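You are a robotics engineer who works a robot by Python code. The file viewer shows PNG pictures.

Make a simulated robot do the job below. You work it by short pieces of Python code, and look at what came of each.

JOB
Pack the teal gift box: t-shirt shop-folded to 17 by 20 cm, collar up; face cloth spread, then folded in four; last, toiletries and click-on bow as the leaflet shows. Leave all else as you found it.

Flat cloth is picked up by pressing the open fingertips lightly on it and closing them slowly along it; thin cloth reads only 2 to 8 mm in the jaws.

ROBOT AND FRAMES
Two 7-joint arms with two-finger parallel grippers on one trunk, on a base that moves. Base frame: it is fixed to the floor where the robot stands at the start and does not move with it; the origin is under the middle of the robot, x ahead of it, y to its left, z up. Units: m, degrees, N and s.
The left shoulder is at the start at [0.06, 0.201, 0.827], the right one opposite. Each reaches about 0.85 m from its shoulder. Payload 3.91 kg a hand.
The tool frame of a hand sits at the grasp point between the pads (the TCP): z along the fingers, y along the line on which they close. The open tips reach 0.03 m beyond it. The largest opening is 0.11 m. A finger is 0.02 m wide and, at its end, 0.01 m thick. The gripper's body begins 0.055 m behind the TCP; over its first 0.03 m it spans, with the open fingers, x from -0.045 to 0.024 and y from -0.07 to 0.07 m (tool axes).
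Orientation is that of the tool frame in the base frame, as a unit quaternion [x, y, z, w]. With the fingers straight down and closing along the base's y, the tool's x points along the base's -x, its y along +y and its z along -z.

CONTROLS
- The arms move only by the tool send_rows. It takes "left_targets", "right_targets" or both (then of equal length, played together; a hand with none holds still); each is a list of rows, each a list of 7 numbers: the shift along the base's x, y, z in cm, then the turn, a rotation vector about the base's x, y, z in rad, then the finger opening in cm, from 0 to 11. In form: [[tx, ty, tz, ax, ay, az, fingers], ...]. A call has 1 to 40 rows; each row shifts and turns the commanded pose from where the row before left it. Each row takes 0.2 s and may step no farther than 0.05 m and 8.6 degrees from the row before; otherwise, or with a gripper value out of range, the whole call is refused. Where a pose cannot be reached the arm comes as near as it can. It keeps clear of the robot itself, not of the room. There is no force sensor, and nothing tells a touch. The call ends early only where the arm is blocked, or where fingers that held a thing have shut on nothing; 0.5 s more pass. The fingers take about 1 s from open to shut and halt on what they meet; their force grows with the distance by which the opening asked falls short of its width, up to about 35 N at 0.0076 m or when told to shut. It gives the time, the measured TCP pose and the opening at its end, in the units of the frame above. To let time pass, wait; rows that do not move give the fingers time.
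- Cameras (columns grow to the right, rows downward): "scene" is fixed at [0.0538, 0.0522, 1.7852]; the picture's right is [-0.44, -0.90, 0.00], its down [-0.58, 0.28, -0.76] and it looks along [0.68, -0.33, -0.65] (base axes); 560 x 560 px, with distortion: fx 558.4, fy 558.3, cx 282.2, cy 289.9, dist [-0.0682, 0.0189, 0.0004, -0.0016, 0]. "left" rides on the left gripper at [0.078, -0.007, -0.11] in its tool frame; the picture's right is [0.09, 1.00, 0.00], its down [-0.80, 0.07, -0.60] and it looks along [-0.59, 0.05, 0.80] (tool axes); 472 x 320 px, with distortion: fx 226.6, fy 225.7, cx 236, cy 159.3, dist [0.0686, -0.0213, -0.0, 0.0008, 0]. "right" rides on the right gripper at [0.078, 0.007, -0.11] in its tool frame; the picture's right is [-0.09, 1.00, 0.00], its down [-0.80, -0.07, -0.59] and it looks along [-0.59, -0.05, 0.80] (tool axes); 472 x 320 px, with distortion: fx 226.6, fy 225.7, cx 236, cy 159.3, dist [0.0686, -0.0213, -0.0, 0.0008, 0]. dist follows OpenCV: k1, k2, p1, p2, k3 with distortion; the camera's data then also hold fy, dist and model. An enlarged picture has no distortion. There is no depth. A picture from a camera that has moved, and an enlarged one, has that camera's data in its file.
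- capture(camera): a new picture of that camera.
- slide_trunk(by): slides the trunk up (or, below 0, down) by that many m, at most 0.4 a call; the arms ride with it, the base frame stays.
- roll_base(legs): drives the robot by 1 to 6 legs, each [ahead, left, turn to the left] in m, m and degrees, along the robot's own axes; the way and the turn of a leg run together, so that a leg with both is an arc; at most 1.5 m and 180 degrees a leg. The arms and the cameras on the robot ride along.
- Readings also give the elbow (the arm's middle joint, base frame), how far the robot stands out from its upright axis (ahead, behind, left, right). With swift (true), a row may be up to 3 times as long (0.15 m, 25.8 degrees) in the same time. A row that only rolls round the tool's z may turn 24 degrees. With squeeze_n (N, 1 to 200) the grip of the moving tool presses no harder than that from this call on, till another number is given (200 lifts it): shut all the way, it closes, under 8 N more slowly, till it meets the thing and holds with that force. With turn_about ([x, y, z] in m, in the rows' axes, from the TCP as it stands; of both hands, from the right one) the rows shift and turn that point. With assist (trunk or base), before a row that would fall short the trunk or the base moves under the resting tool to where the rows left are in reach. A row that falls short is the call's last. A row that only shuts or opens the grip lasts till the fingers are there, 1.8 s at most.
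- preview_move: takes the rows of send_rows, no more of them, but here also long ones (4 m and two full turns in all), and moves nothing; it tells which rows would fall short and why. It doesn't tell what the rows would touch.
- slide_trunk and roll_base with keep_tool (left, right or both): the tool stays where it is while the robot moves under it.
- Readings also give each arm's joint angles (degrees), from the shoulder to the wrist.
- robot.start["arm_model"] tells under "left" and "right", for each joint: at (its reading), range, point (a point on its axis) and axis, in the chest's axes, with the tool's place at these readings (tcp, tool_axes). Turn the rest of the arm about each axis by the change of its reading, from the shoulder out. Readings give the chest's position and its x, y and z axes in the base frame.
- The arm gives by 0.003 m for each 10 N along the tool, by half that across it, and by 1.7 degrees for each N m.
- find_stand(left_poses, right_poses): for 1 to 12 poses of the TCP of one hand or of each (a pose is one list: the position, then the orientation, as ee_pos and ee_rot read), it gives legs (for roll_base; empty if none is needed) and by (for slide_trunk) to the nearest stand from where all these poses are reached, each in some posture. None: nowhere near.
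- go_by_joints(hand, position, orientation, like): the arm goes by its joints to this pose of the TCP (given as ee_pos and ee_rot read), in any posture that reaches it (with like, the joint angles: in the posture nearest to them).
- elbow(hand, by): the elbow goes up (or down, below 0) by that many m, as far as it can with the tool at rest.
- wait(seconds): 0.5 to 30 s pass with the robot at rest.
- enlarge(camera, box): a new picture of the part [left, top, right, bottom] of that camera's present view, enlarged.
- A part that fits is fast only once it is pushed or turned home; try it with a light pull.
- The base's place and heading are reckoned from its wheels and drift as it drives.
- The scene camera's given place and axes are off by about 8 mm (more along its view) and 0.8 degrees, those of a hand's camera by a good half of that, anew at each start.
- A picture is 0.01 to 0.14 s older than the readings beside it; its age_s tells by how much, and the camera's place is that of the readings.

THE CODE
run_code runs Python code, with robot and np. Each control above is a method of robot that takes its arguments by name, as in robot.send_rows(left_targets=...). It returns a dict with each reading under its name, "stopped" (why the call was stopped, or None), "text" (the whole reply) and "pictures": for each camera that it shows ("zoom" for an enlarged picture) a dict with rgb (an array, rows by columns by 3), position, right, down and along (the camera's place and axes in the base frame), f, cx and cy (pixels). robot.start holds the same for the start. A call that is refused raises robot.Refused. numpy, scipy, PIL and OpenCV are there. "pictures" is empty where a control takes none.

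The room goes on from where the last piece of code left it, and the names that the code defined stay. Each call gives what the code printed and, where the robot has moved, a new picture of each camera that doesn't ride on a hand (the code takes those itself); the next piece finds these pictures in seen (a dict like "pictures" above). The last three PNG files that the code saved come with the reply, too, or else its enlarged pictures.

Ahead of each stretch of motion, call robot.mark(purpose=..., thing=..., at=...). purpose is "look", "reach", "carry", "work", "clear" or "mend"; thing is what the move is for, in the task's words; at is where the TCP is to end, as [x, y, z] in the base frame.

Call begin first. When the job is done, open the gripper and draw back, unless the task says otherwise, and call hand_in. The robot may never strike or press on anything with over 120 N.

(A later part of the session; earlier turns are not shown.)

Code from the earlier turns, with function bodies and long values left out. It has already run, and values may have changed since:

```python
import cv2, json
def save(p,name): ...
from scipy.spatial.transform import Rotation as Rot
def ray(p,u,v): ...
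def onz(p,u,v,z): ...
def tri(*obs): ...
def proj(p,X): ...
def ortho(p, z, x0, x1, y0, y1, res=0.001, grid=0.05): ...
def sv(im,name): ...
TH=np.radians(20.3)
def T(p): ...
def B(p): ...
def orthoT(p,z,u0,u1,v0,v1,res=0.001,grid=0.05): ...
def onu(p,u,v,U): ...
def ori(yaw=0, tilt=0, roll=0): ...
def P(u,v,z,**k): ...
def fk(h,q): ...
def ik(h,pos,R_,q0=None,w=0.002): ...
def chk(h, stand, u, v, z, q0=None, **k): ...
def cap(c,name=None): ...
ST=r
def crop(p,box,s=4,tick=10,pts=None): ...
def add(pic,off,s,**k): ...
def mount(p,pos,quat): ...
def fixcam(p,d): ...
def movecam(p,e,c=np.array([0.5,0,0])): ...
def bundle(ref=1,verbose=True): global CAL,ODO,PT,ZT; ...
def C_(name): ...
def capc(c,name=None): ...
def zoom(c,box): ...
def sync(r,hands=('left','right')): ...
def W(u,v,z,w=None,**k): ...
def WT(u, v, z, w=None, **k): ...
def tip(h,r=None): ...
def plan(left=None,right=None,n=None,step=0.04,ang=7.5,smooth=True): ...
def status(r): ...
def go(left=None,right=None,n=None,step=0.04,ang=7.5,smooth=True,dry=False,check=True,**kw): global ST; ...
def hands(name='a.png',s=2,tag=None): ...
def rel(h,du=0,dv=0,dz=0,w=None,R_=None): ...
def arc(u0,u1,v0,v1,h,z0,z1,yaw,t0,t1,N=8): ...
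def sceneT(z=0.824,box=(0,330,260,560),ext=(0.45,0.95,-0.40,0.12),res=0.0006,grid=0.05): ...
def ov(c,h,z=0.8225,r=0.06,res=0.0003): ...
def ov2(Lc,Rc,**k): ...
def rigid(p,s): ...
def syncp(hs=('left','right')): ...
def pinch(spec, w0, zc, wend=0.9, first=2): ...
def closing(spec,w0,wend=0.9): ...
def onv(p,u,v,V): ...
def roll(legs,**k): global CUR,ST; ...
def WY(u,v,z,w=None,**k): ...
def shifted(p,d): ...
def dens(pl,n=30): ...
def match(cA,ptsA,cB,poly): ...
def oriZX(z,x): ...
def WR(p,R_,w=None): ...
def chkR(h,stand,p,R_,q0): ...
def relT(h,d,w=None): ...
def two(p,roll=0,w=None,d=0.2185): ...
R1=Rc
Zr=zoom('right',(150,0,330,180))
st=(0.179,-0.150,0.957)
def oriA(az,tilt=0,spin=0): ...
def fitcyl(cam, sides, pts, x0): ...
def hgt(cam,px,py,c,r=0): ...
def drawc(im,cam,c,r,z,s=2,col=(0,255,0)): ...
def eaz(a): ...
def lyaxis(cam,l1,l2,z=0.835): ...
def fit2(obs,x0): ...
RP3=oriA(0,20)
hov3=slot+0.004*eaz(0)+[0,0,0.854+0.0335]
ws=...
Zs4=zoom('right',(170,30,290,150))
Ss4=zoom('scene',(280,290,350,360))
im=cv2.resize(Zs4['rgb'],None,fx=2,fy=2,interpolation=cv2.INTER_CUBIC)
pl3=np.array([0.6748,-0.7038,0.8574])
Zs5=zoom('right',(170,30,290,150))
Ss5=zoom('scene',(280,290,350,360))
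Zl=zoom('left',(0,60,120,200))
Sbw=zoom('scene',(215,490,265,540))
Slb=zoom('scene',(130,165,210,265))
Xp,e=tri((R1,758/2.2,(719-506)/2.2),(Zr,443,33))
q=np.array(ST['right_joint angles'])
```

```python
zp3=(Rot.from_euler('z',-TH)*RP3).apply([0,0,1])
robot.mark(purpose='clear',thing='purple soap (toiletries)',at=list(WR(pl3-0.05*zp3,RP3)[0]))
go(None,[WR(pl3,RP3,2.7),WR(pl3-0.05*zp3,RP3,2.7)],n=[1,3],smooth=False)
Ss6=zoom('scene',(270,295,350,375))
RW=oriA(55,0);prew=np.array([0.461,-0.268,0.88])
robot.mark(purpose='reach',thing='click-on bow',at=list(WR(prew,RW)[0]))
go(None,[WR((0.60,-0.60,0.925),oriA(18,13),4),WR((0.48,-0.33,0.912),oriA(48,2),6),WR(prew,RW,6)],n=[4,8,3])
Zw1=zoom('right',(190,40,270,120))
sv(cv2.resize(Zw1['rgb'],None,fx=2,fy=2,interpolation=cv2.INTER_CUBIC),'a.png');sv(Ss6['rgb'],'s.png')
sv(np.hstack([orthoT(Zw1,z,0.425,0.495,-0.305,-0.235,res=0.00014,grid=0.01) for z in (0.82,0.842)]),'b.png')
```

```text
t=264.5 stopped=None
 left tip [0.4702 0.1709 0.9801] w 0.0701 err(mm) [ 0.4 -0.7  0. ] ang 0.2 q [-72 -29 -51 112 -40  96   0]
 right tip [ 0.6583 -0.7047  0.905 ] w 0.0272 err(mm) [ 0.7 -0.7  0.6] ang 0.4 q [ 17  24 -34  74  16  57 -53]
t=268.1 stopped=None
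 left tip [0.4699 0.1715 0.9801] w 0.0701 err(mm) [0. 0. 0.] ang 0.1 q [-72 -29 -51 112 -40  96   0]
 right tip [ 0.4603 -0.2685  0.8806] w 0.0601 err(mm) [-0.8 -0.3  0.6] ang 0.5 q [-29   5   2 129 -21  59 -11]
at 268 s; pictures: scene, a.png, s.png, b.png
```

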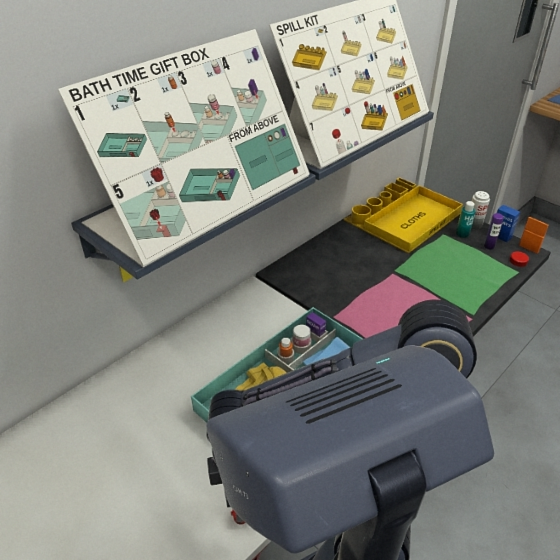

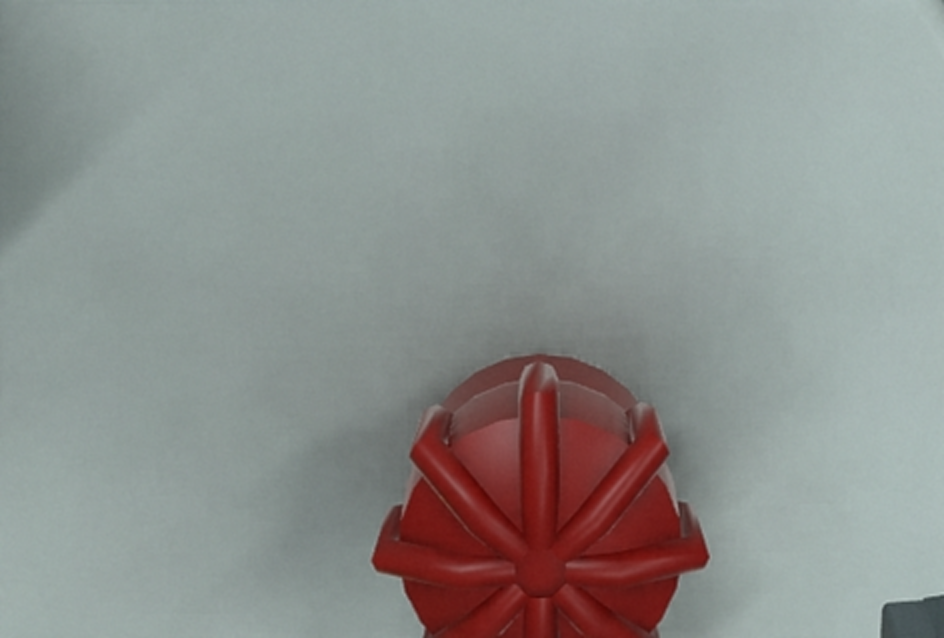

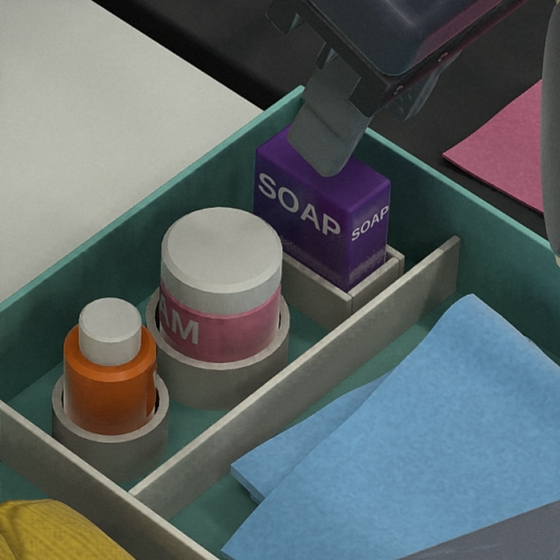

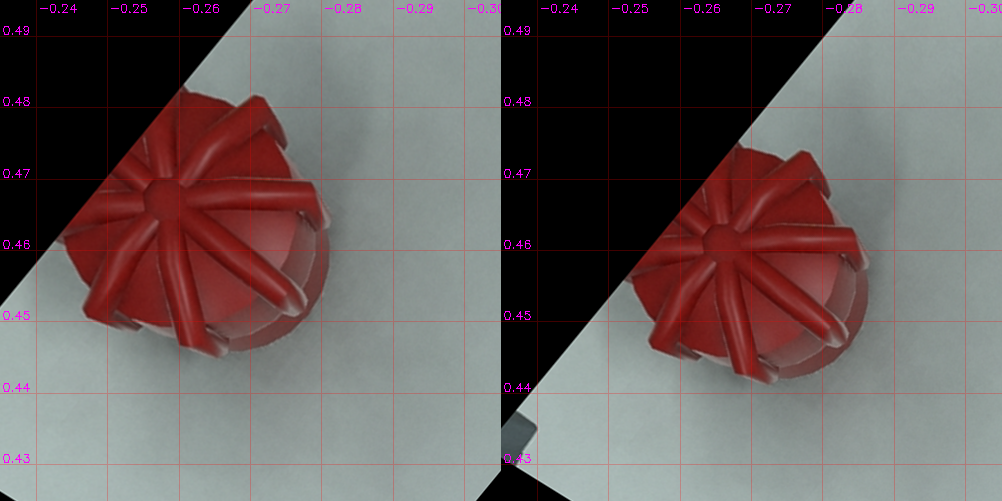

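```python
RW=oriA(73,0);gw=np.array([0.4603,-0.2664,0.825])
robot.mark(purpose='reach',thing='click-on bow',at=list(WR(gw,RW)[0]))
go(None,[WR(gw+[0,0,0.027],RW,5.6),WR(gw,RW,5.0),WR(gw,RW,5.0),WR(gw,RW,0)],n=[3,3,1,1],smooth=False)
Zw2=zoom('right',(190,70,290,170))
sv(cv2.resize(Zw2['rgb'],None,fx=2,fy=2,interpolation=cv2.INTER_CUBIC),'a.png')
sv(np.hstack([orthoT(Zw2,z,0.425,0.495,-0.305,-0.235,res=0.00014,grid=0.01) for z in (0.82,0.844)]),'b.png')
Gw=(np.array(ST['right_ee_pos']),Rot.from_quat(ST['right_ee_rot']));print(tip('right'))
```

```text
t=271.4 stopped=None
 left tip [0.4696 0.1718 0.9801] w 0.0701 err(mm) [-0.2  0.3  0. ] ang 0.1 q [-72 -29 -51 112 -40  96   0]
 right tip [ 0.4603 -0.2664  0.8264] w 0.0286 err(mm) [-0.1  0.1  1.4] ang 0.3 q [-29  13  -2 134 -25  46 -26]
[ 0.4603 -0.2664  0.8264]
at 271 s; pictures: scene, a.png, b.png
```

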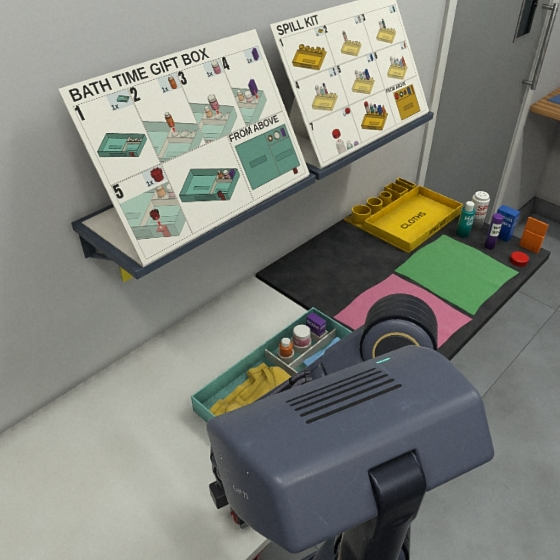

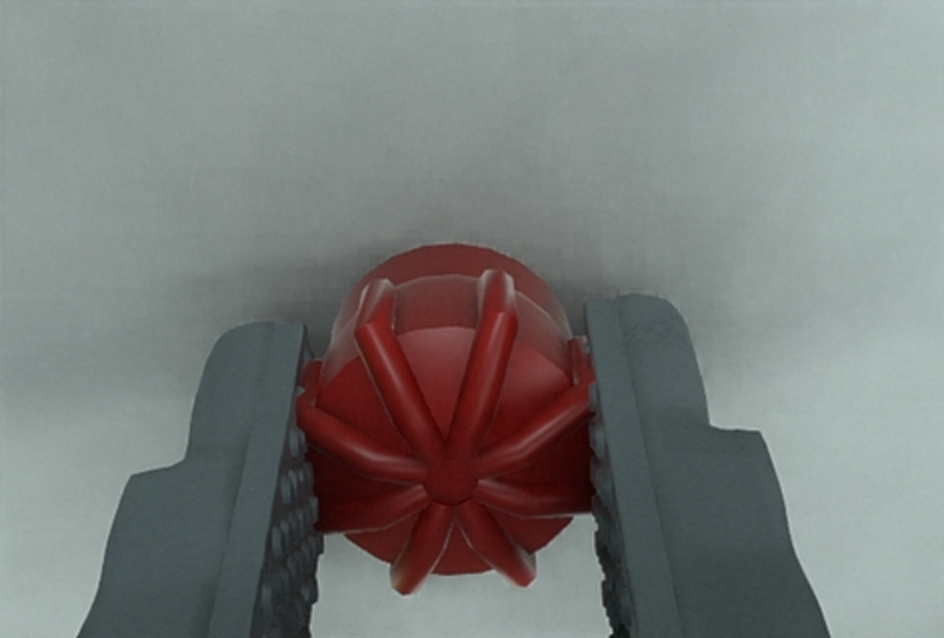

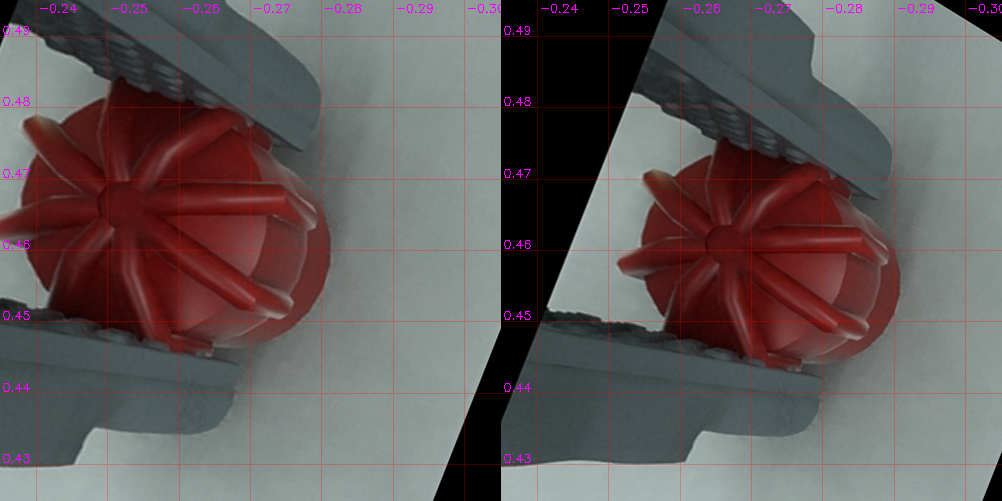

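```python
RW2=oriA(73,0);peg=np.array([0.4495,-0.6883,0]);hw=np.array([0.4535,-0.675,0.898])
robot.mark(purpose='carry',thing='click-on bow',at=list(WR(hw,RW2)[0]))
go(None,[WR(gw+[0,-0.003,0.035],RW,0),WR((0.458,-0.32,0.905),RW,0),WR((0.455,-0.60,0.912),RW2,0),WR(hw,RW2,0)],n=[2,3,7,4])
Zw3=zoom('right',(190,50,290,150))
sv(cv2.resize(Zw3['rgb'],None,fx=2,fy=2,interpolation=cv2.INTER_CUBIC),'a.png')
sv(np.hstack([orthoT(Zw3,z,0.42,0.49,-0.72,-0.65,res=0.00014,grid=0.01) for z in (0.869,tip('right')[2]-0.0064)]),'b.png')
```

```text
t=275.6 stopped=None
 left tip [0.4698 0.1709 0.9803] w 0.0701 err(mm) [-0.  -0.6  0.2] ang 0.1 q [-72 -29 -51 112 -40  96   0]
 right tip [ 0.4544 -0.6754  0.8984] w 0.0286 err(mm) [ 0.8 -0.3  0.4] ang 0.3 q [   2    4  -50   98  -10   63 -121]
at 276 s; pictures: scene, a.png, b.png
```

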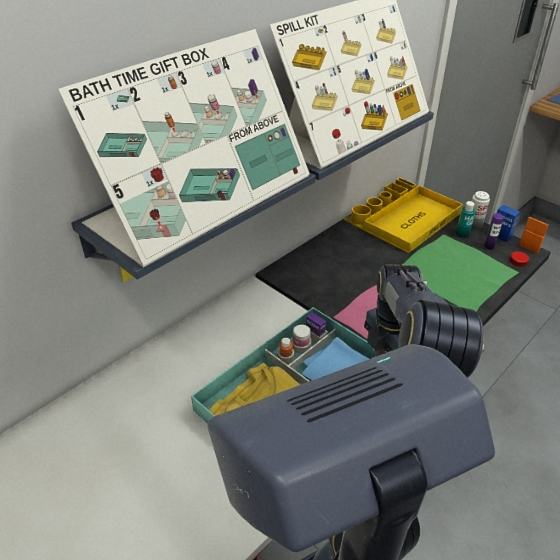

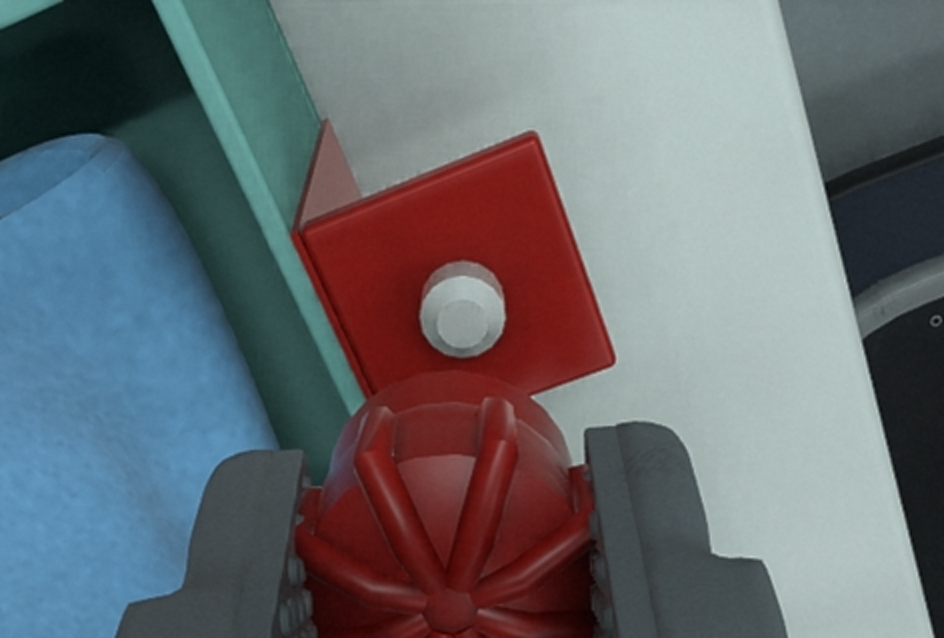

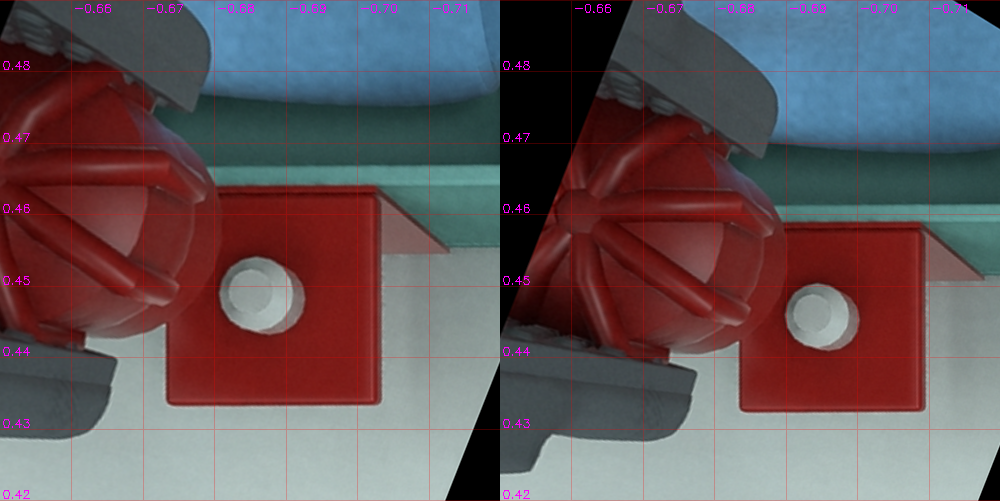

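```python
pw=np.array([0.4478,-0.6874,0.8752])
robot.mark(purpose='work',thing='click-on bow',at=list(WR(pw,RW2)[0]))
go(None,[WR(pw+[0,0,0.014],RW2,0),WR(pw+[0,0,0.009],RW2,0),WR(pw,RW2,0)],n=[3,2,4],smooth=False)
Zw4=zoom('right',(190,50,290,150))
sv(cv2.resize(Zw4['rgb'],None,fx=2,fy=2,interpolation=cv2.INTER_CUBIC),'a.png')
sv(orthoT(Zw4,0.869,0.42,0.49,-0.72,-0.65,res=0.00014,grid=0.01),'b.png')
```

```text
t=277.6 stopped=None
 left tip [0.4697 0.1712 0.9804] w 0.0701 err(mm) [-0.1 -0.4  0.3] ang 0.1 q [-72 -29 -51 112 -40  96   0]
 right tip [ 0.4487 -0.6877  0.8777] w 0.0286 err(mm) [ 0.8 -0.1  2.5] ang 0.3 q [   7    8  -51   98   -6   60 -127]
at 278 s; pictures: scene, a.png, b.png
```

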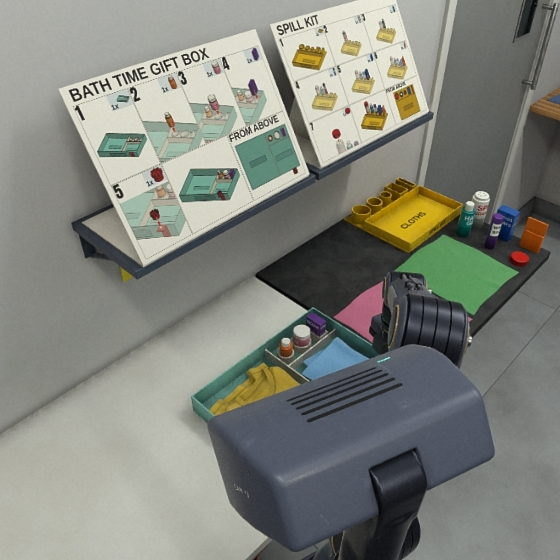

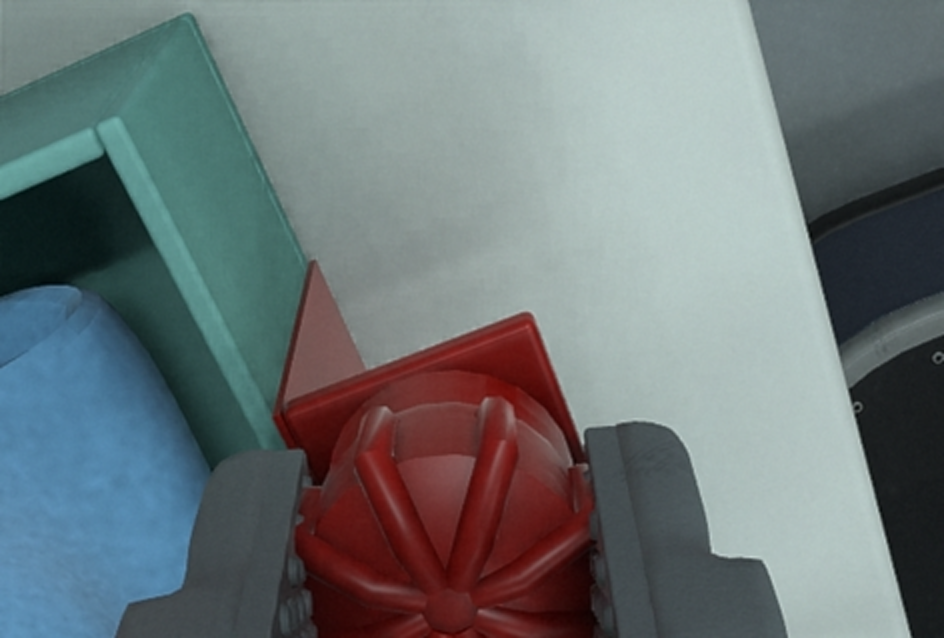

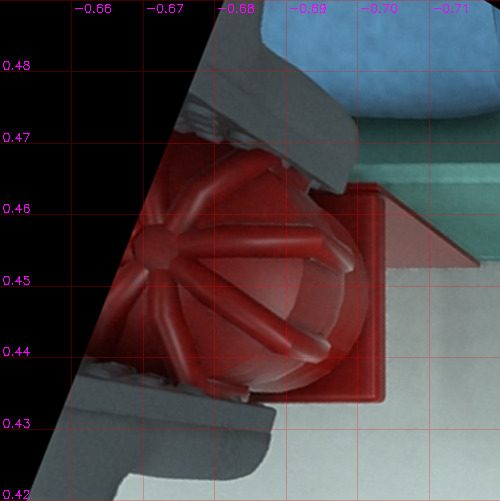

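```python
go(None,[WR(pw+[0,0,-0.0045],RW2,0)],n=[4],smooth=False)
Zw5=zoom('right',(190,50,290,150))
sv(np.hstack([orthoT(c,0.869,0.42,0.49,-0.72,-0.65,res=0.00014,grid=0.01) for c in (Zw4,Zw5)]),'b.png')
sv(cv2.resize(Zw5['rgb'],None,fx=2,fy=2,interpolation=cv2.INTER_CUBIC),'a.png')
```

```text
t=278.5 stopped=None
 left tip [0.4695 0.1717 0.9801] w 0.0701 err(mm) [-0.4  0.1  0. ] ang 0.1 q [-72 -29 -51 112 -40  96   0]
 right tip [ 0.4487 -0.6877  0.8775] w 0.0286 err(mm) [ 0.7 -0.1  6.8] ang 0.5 q [   7    8  -50   98   -6   59 -127]
at 279 s; pictures: scene, b.png, a.png
```

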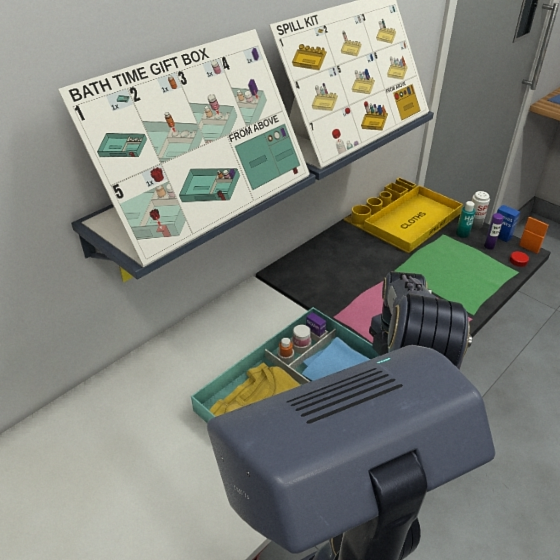

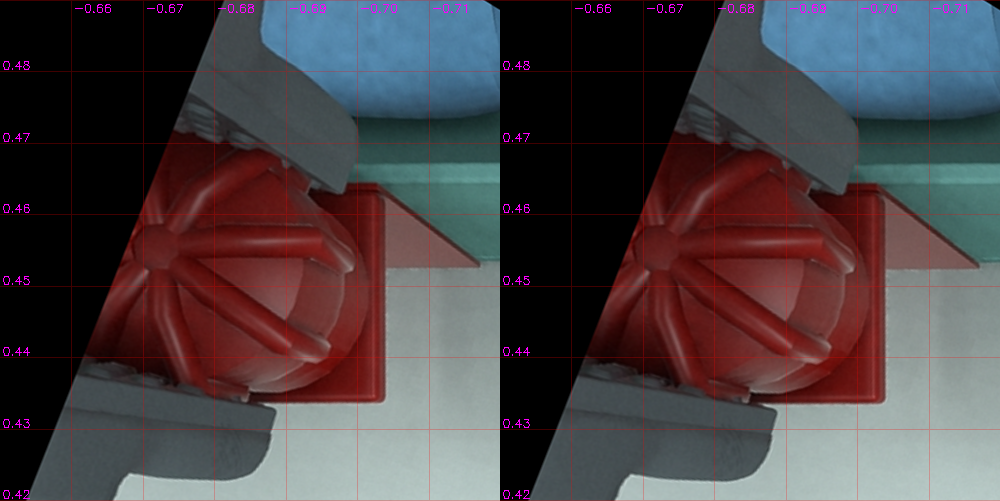

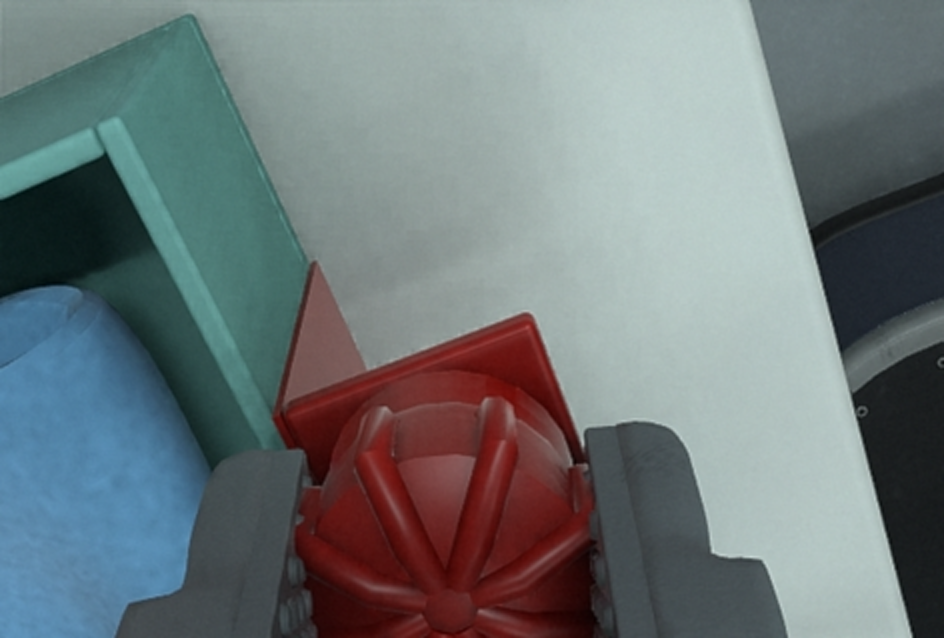

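```python
for dz in (-0.0075,-0.0105):
    go(None,[WR(pw+[0,0,dz],RW2,0)],n=[2],smooth=False)
    if tip('right')[2]<0.8763: break
Zw6=zoom('right',(190,50,290,150))
sv(np.hstack([orthoT(c,0.869,0.42,0.49,-0.72,-0.65,res=0.00014,grid=0.01) for c in (Zw5,Zw6)]),'b.png')
sv(cv2.resize(Zw6['rgb'],None,fx=2,fy=2,interpolation=cv2.INTER_CUBIC),'a.png')
X,e=tri((Zw3,535/2,131/2),(Zw5,527/2,312/2),(R1,829/2.2,(640-506)/2.2));print('tab corner',T(X),e)
X,e=tri((Zw3,535/2,131/2),(Zw5,527/2,312/2));print('tab corner',T(X),e)
```

```text
t=279.1 stopped=None
 left tip [0.4693 0.1723 0.9799] w 0.0701 err(mm) [-0.6  0.7 -0.2] ang 0.1 q [-72 -29 -51 112 -40  96   0]
 right tip [ 0.4485 -0.6874  0.8766] w 0.0286 err(mm) [0.6 0.1 8.9] ang 0.4 q [   7    8  -50   98   -5   59 -127]
t=279.6 stopped=None
 left tip [0.4691 0.1727 0.9798] w 0.0701 err(mm) [-0.8  1.3 -0.3] ang 0.1 q [-72 -29 -51 112 -40  96   0]
 right tip [ 0.4484 -0.6874  0.8765] w 0.0286 err(mm) [ 0.5  0.2 11.8] ang 0.5 q [   7    9  -50   98   -5   59 -127]
tab corner [ 0.4339 -0.7022  0.8659] [0.0003, 0.0004, 0.0001]
tab corner [ 0.434  -0.7021  0.8652] [0.0004, 0.0004]
at 280 s; pictures: scene, b.png, a.png
```

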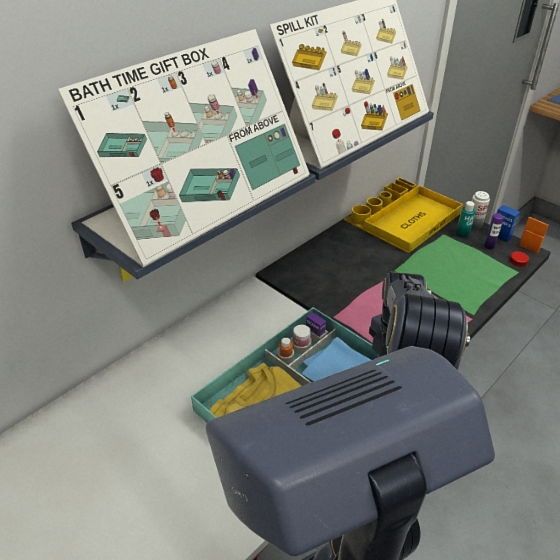

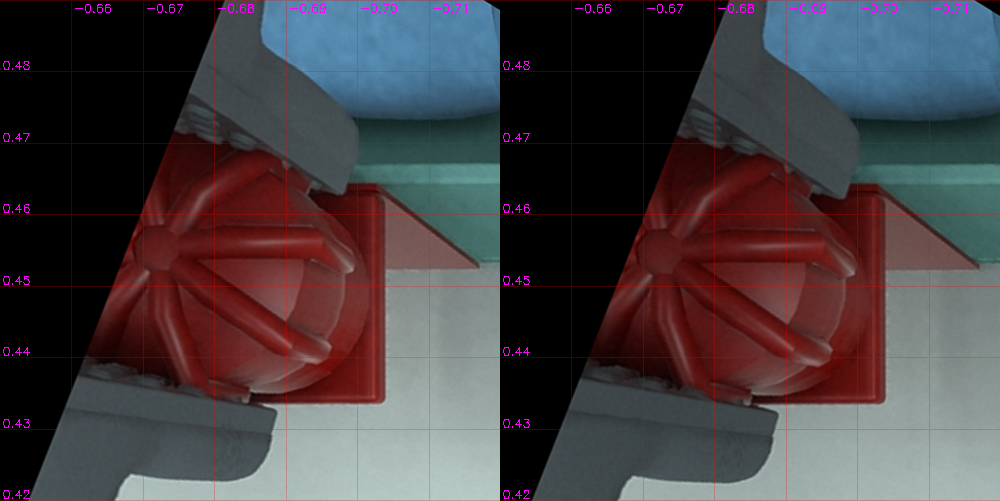

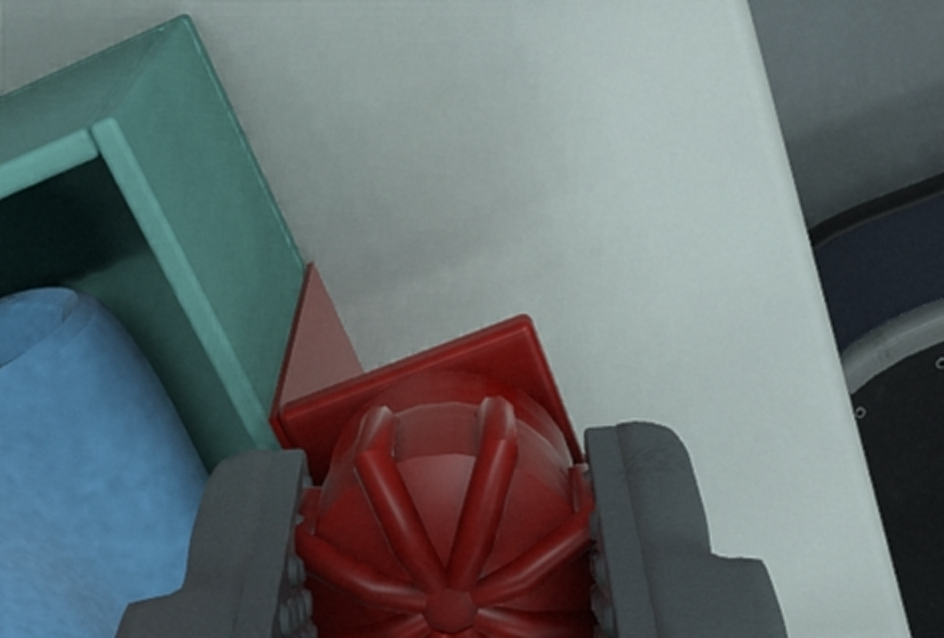

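```python
robot.mark(purpose='work',thing='click-on bow',at=list(WR([pw[0],pw[1],0.879],RW2)[0]))
go(None,[WR([pw[0]+0.0004,pw[1],0.8765],RW2,0),WR([pw[0]+0.0004,pw[1],0.8792],RW2,0),WR([pw[0]+0.0004,pw[1],0.8792],RW2,0)],n=[2,2,1],smooth=False)
Zw7=zoom('right',(190,50,290,150))
sv(np.hstack([orthoT(c,0.869,0.42,0.49,-0.72,-0.65,res=0.00014,grid=0.01) for c in (Zw6,Zw7)]),'b.png')
sv(np.vstack([cv2.resize(c['rgb'][120:300,110:330],None,fx=3,fy=3,interpolation=cv2.INTER_CUBIC) for c in (Zw4,Zw7)]),'a.png')
```

```text
t=280.8 stopped=None
 left tip [0.4701 0.1707 0.9807] w 0.0701 err(mm) [ 0.2 -0.8  0.6] ang 0.1 q [-72 -29 -51 112 -40  96   0]
 right tip [ 0.4494 -0.6877  0.8791] w 0.0286 err(mm) [ 1.4 -0.2 -0.1] ang 0.5 q [   6    8  -50   98   -6   60 -126]
at 281 s; pictures: scene, b.png, a.png
```

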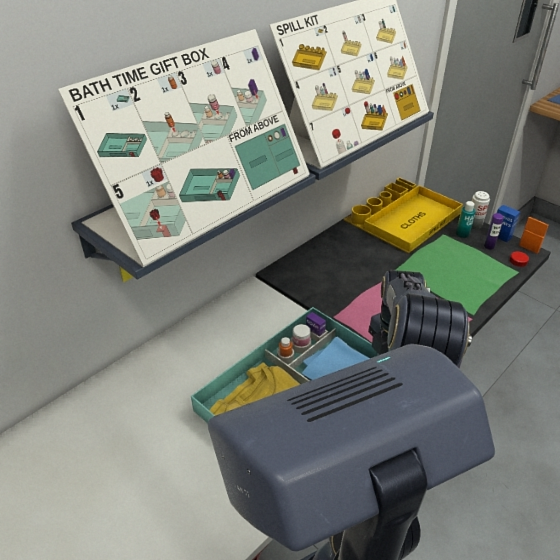

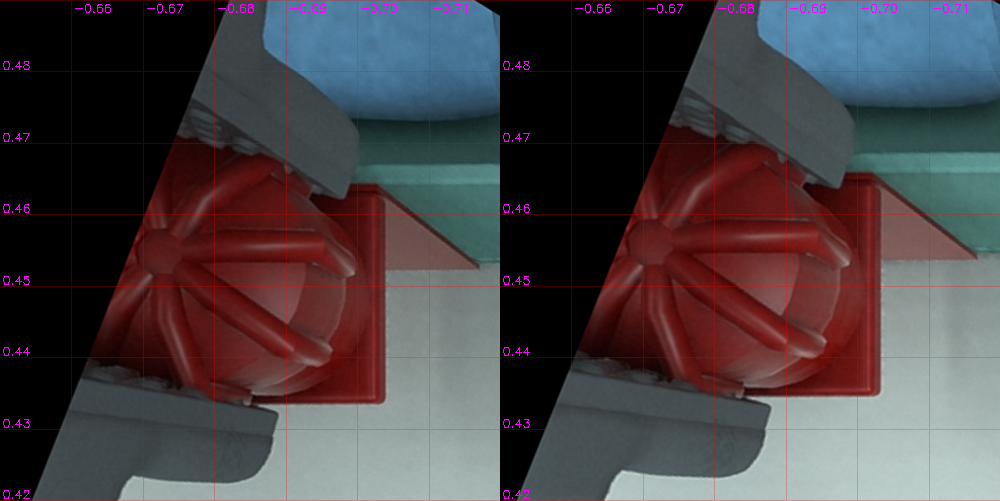

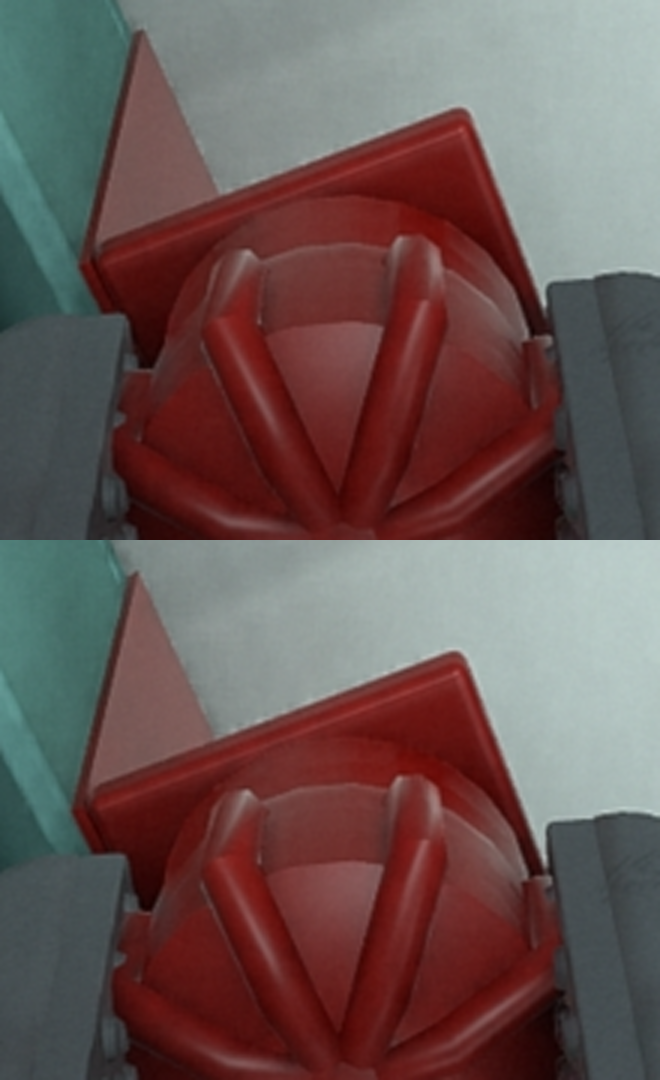

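```python
def shift(a,b,box):
    A=cv2.cvtColor(a['rgb'],cv2.COLOR_RGB2GRAY).astype(np.float32);Bm=cv2.cvtColor(b['rgb'],cv2.COLOR_RGB2GRAY).astype(np.float32)
    l,t,r,bt=box;M=np.array([[1,0,l],[0,1,t]],np.float32)
    cc,M=cv2.findTransformECC(A[t:bt,l:r].copy(),Bm,M,cv2.MOTION_TRANSLATION,(3,100,1e-6),None,1)
    return np.round(M[:,2]-[l,t],2),round(cc,3)
for nm,c in (('Zw4 7N',Zw4),('Zw5 22N',Zw5),('Zw7 pull',Zw7)):
    print(nm,'tab corner',shift(Zw6,c,(240,145,280,180)),'bow',shift(Zw6,c,(180,200,270,300)),'box foot',shift(Zw6,c,(70,0,125,45)),'table edge',shift(Zw6,c,(370,20,410,100)))
tc=onz(Zw6,263.5,157.5,0.866);print('if tab stayed put:',proj(Zw7,tc)-proj(Zw6,tc))
Ss7=zoom('scene',(270,295,350,375))
print('scene: divider',shift(Ss6,Ss7,(100,450,230,530)),'cloth',shift(Ss6,Ss7,(200,440,300,540)),'far rim corner',shift(Ss6,Ss7,(250,75,300,125)),'soap',shift(Ss6,Ss7,(340,190,400,290)))
sv(np.hstack([Zw6['rgb'],Zw7['rgb']]),'a.png');sv(np.hstack([Ss6['rgb'],Ss7['rgb']]),'s.png')
```

```text
Zw4 7N tab corner (array([ 1.23, -1.11]), 0.999) bow (array([0.06, 0.12]), 0.991) box foot (array([ 1.65, -0.66]), 0.984) table edge (array([-0.03, -1.25]), 0.999)
Zw5 22N tab corner (array([ 1.33, -0.69]), 0.998) bow (array([0.05, 0.13]), 0.992) box foot (array([ 2.33, -0.16]), 0.968) table edge (array([ 0.85, -0.05]), 0.999)
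Zw7 pull tab corner (array([-0.36,  0.05]), 0.999) bow (array([0.01, 0.13]), 0.994) box foot (array([-0.53, -0.15]), 0.958) table edge (array([-0.91, -0.92]), 0.999)
if tab stayed put: [[ 3.0561 -4.6011]]
scene: divider (array([-0.72, -2.57]), 0.982) cloth (array([-0.75, -2.98]), 0.986) far rim corner (array([-1.58, -1.02]), 0.996) soap (array([-1.22, -2.16]), 0.963)
at 281 s; pictures: a.png, s.png
```

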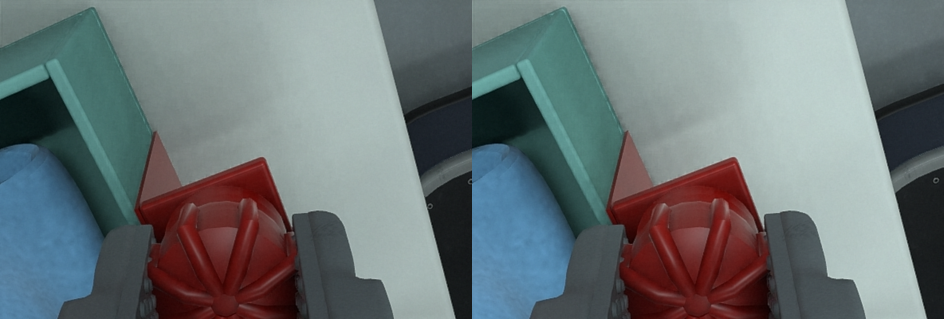

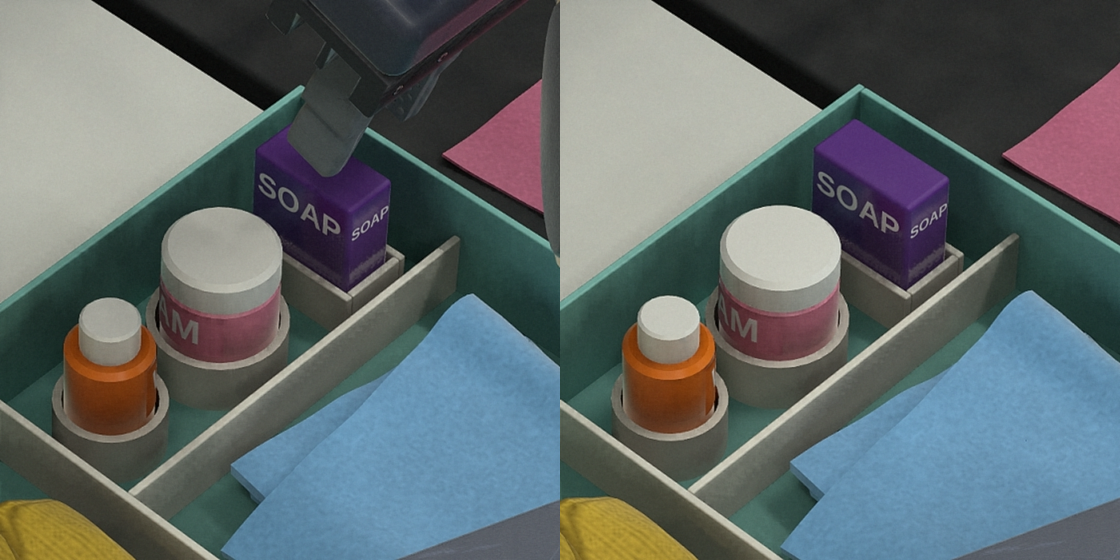

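```python
fin=WR((0.44,-0.70,1.05),oriA(60,8),8)
robot.mark(purpose='clear',thing='click-on bow',at=list(fin[0]))
s0=[pw[0],pw[1],0.876]
go(None,[WR(s0,RW2,0),WR(s0,RW2,0),WR(s0,RW2,5.5),WR([pw[0],pw[1],0.93],RW2,6.5),fin],n=[2,1,1,3,5],smooth=False)
Rf=capc('right');Zf=zoom('right',(190,20,290,120));Sf=zoom('scene',(180,285,400,445))
sv(crop(Rf,(0,0,472,320),2.2),'a.png');sv(cv2.resize(Zf['rgb'],None,fx=2,fy=2,interpolation=cv2.INTER_CUBIC),'b.png');sv(cv2.resize(Sf['rgb'],None,fx=1.8,fy=1.8,interpolation=cv2.INTER_CUBIC),'s.png')
```

```text
t=284.2 stopped=None
 left tip [0.4697 0.1709 0.9804] w 0.0701 err(mm) [-0.1 -0.7  0.3] ang 0.1 q [-72 -29 -51 112 -40  96   0]
 right tip [ 0.4407 -0.7001  1.051 ] w 0.0805 err(mm) [ 0.6 -0.   1. ] ang 0.3 q [   6    2  -50   70   -2   95 -116]
at 284 s; pictures: scene, a.png, b.png, s.png
```

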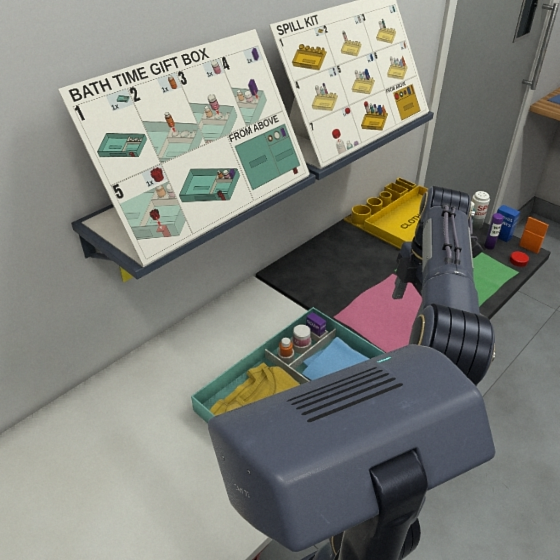

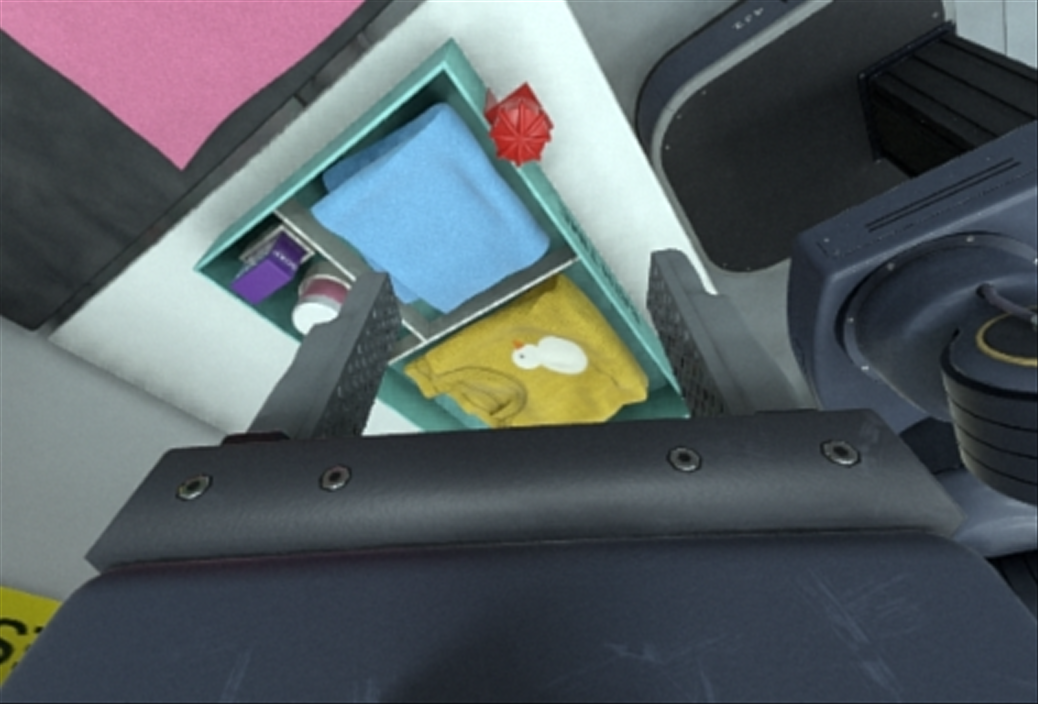

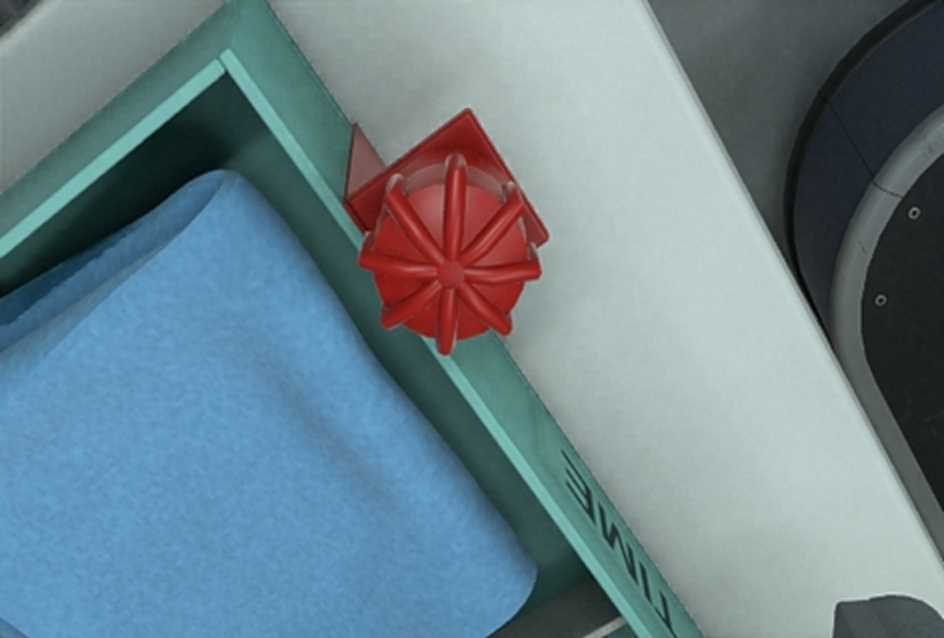

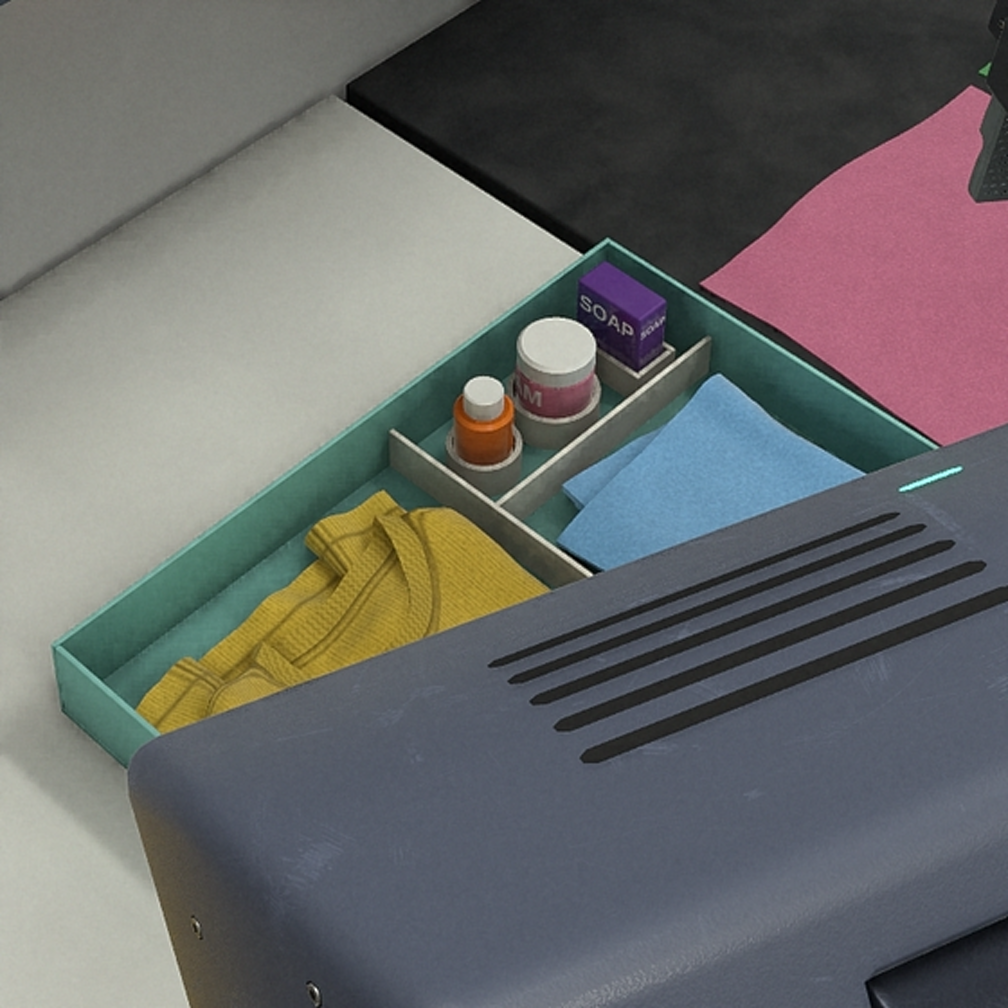

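```python
Zq=zoom('right',(80,10,330,200))
sv(orthoT(Zq,0.84,0.42,0.72,-0.75,-0.34,res=0.0004,grid=0.02),'a.png')
S0=robot.start['pictures']['scene']['rgb'];S1=robot.capture(camera='scene')['pictures']['scene']['rgb']
sv(cv2.resize(np.hstack([S0,S1]),None,fx=1.4,fy=1.4,interpolation=cv2.INTER_CUBIC),'s.png')
print('box back at rest:',shift(Ss6,zoom('scene',(270,295,350,375)),(100,450,230,530)))
```

```text
box back at rest: (array([ 0.67, -0.63]), 0.984)
at 284 s; pictures: a.png, s.png
```

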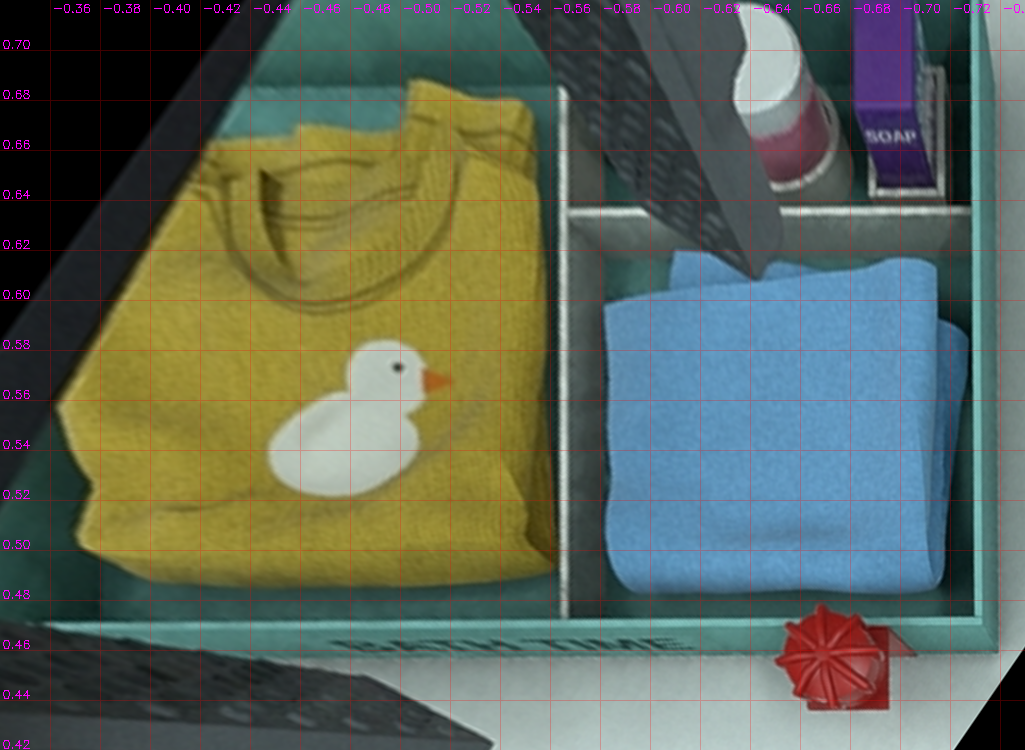

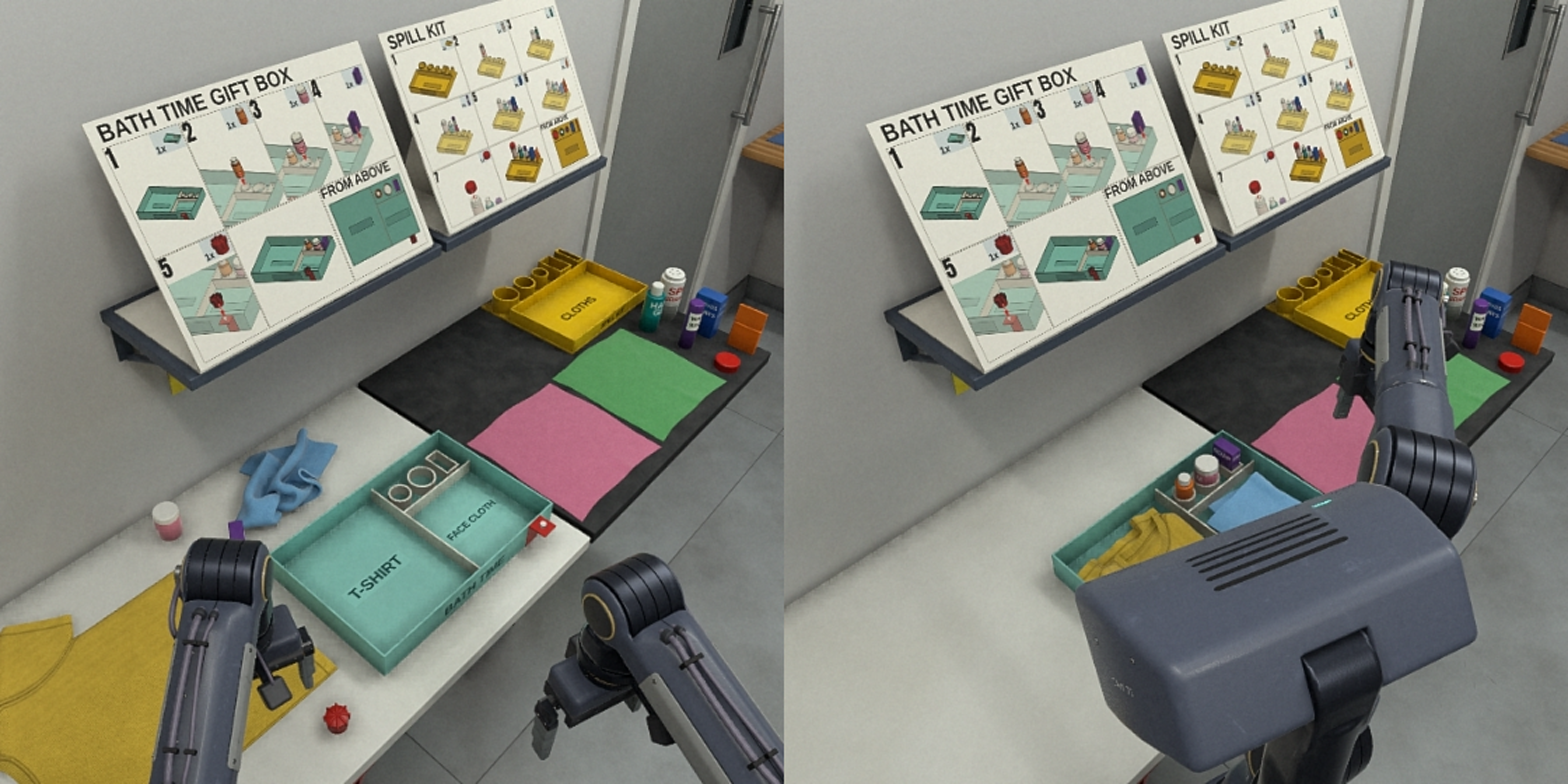

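Request:
hand_in()

```text
Handed in.
```

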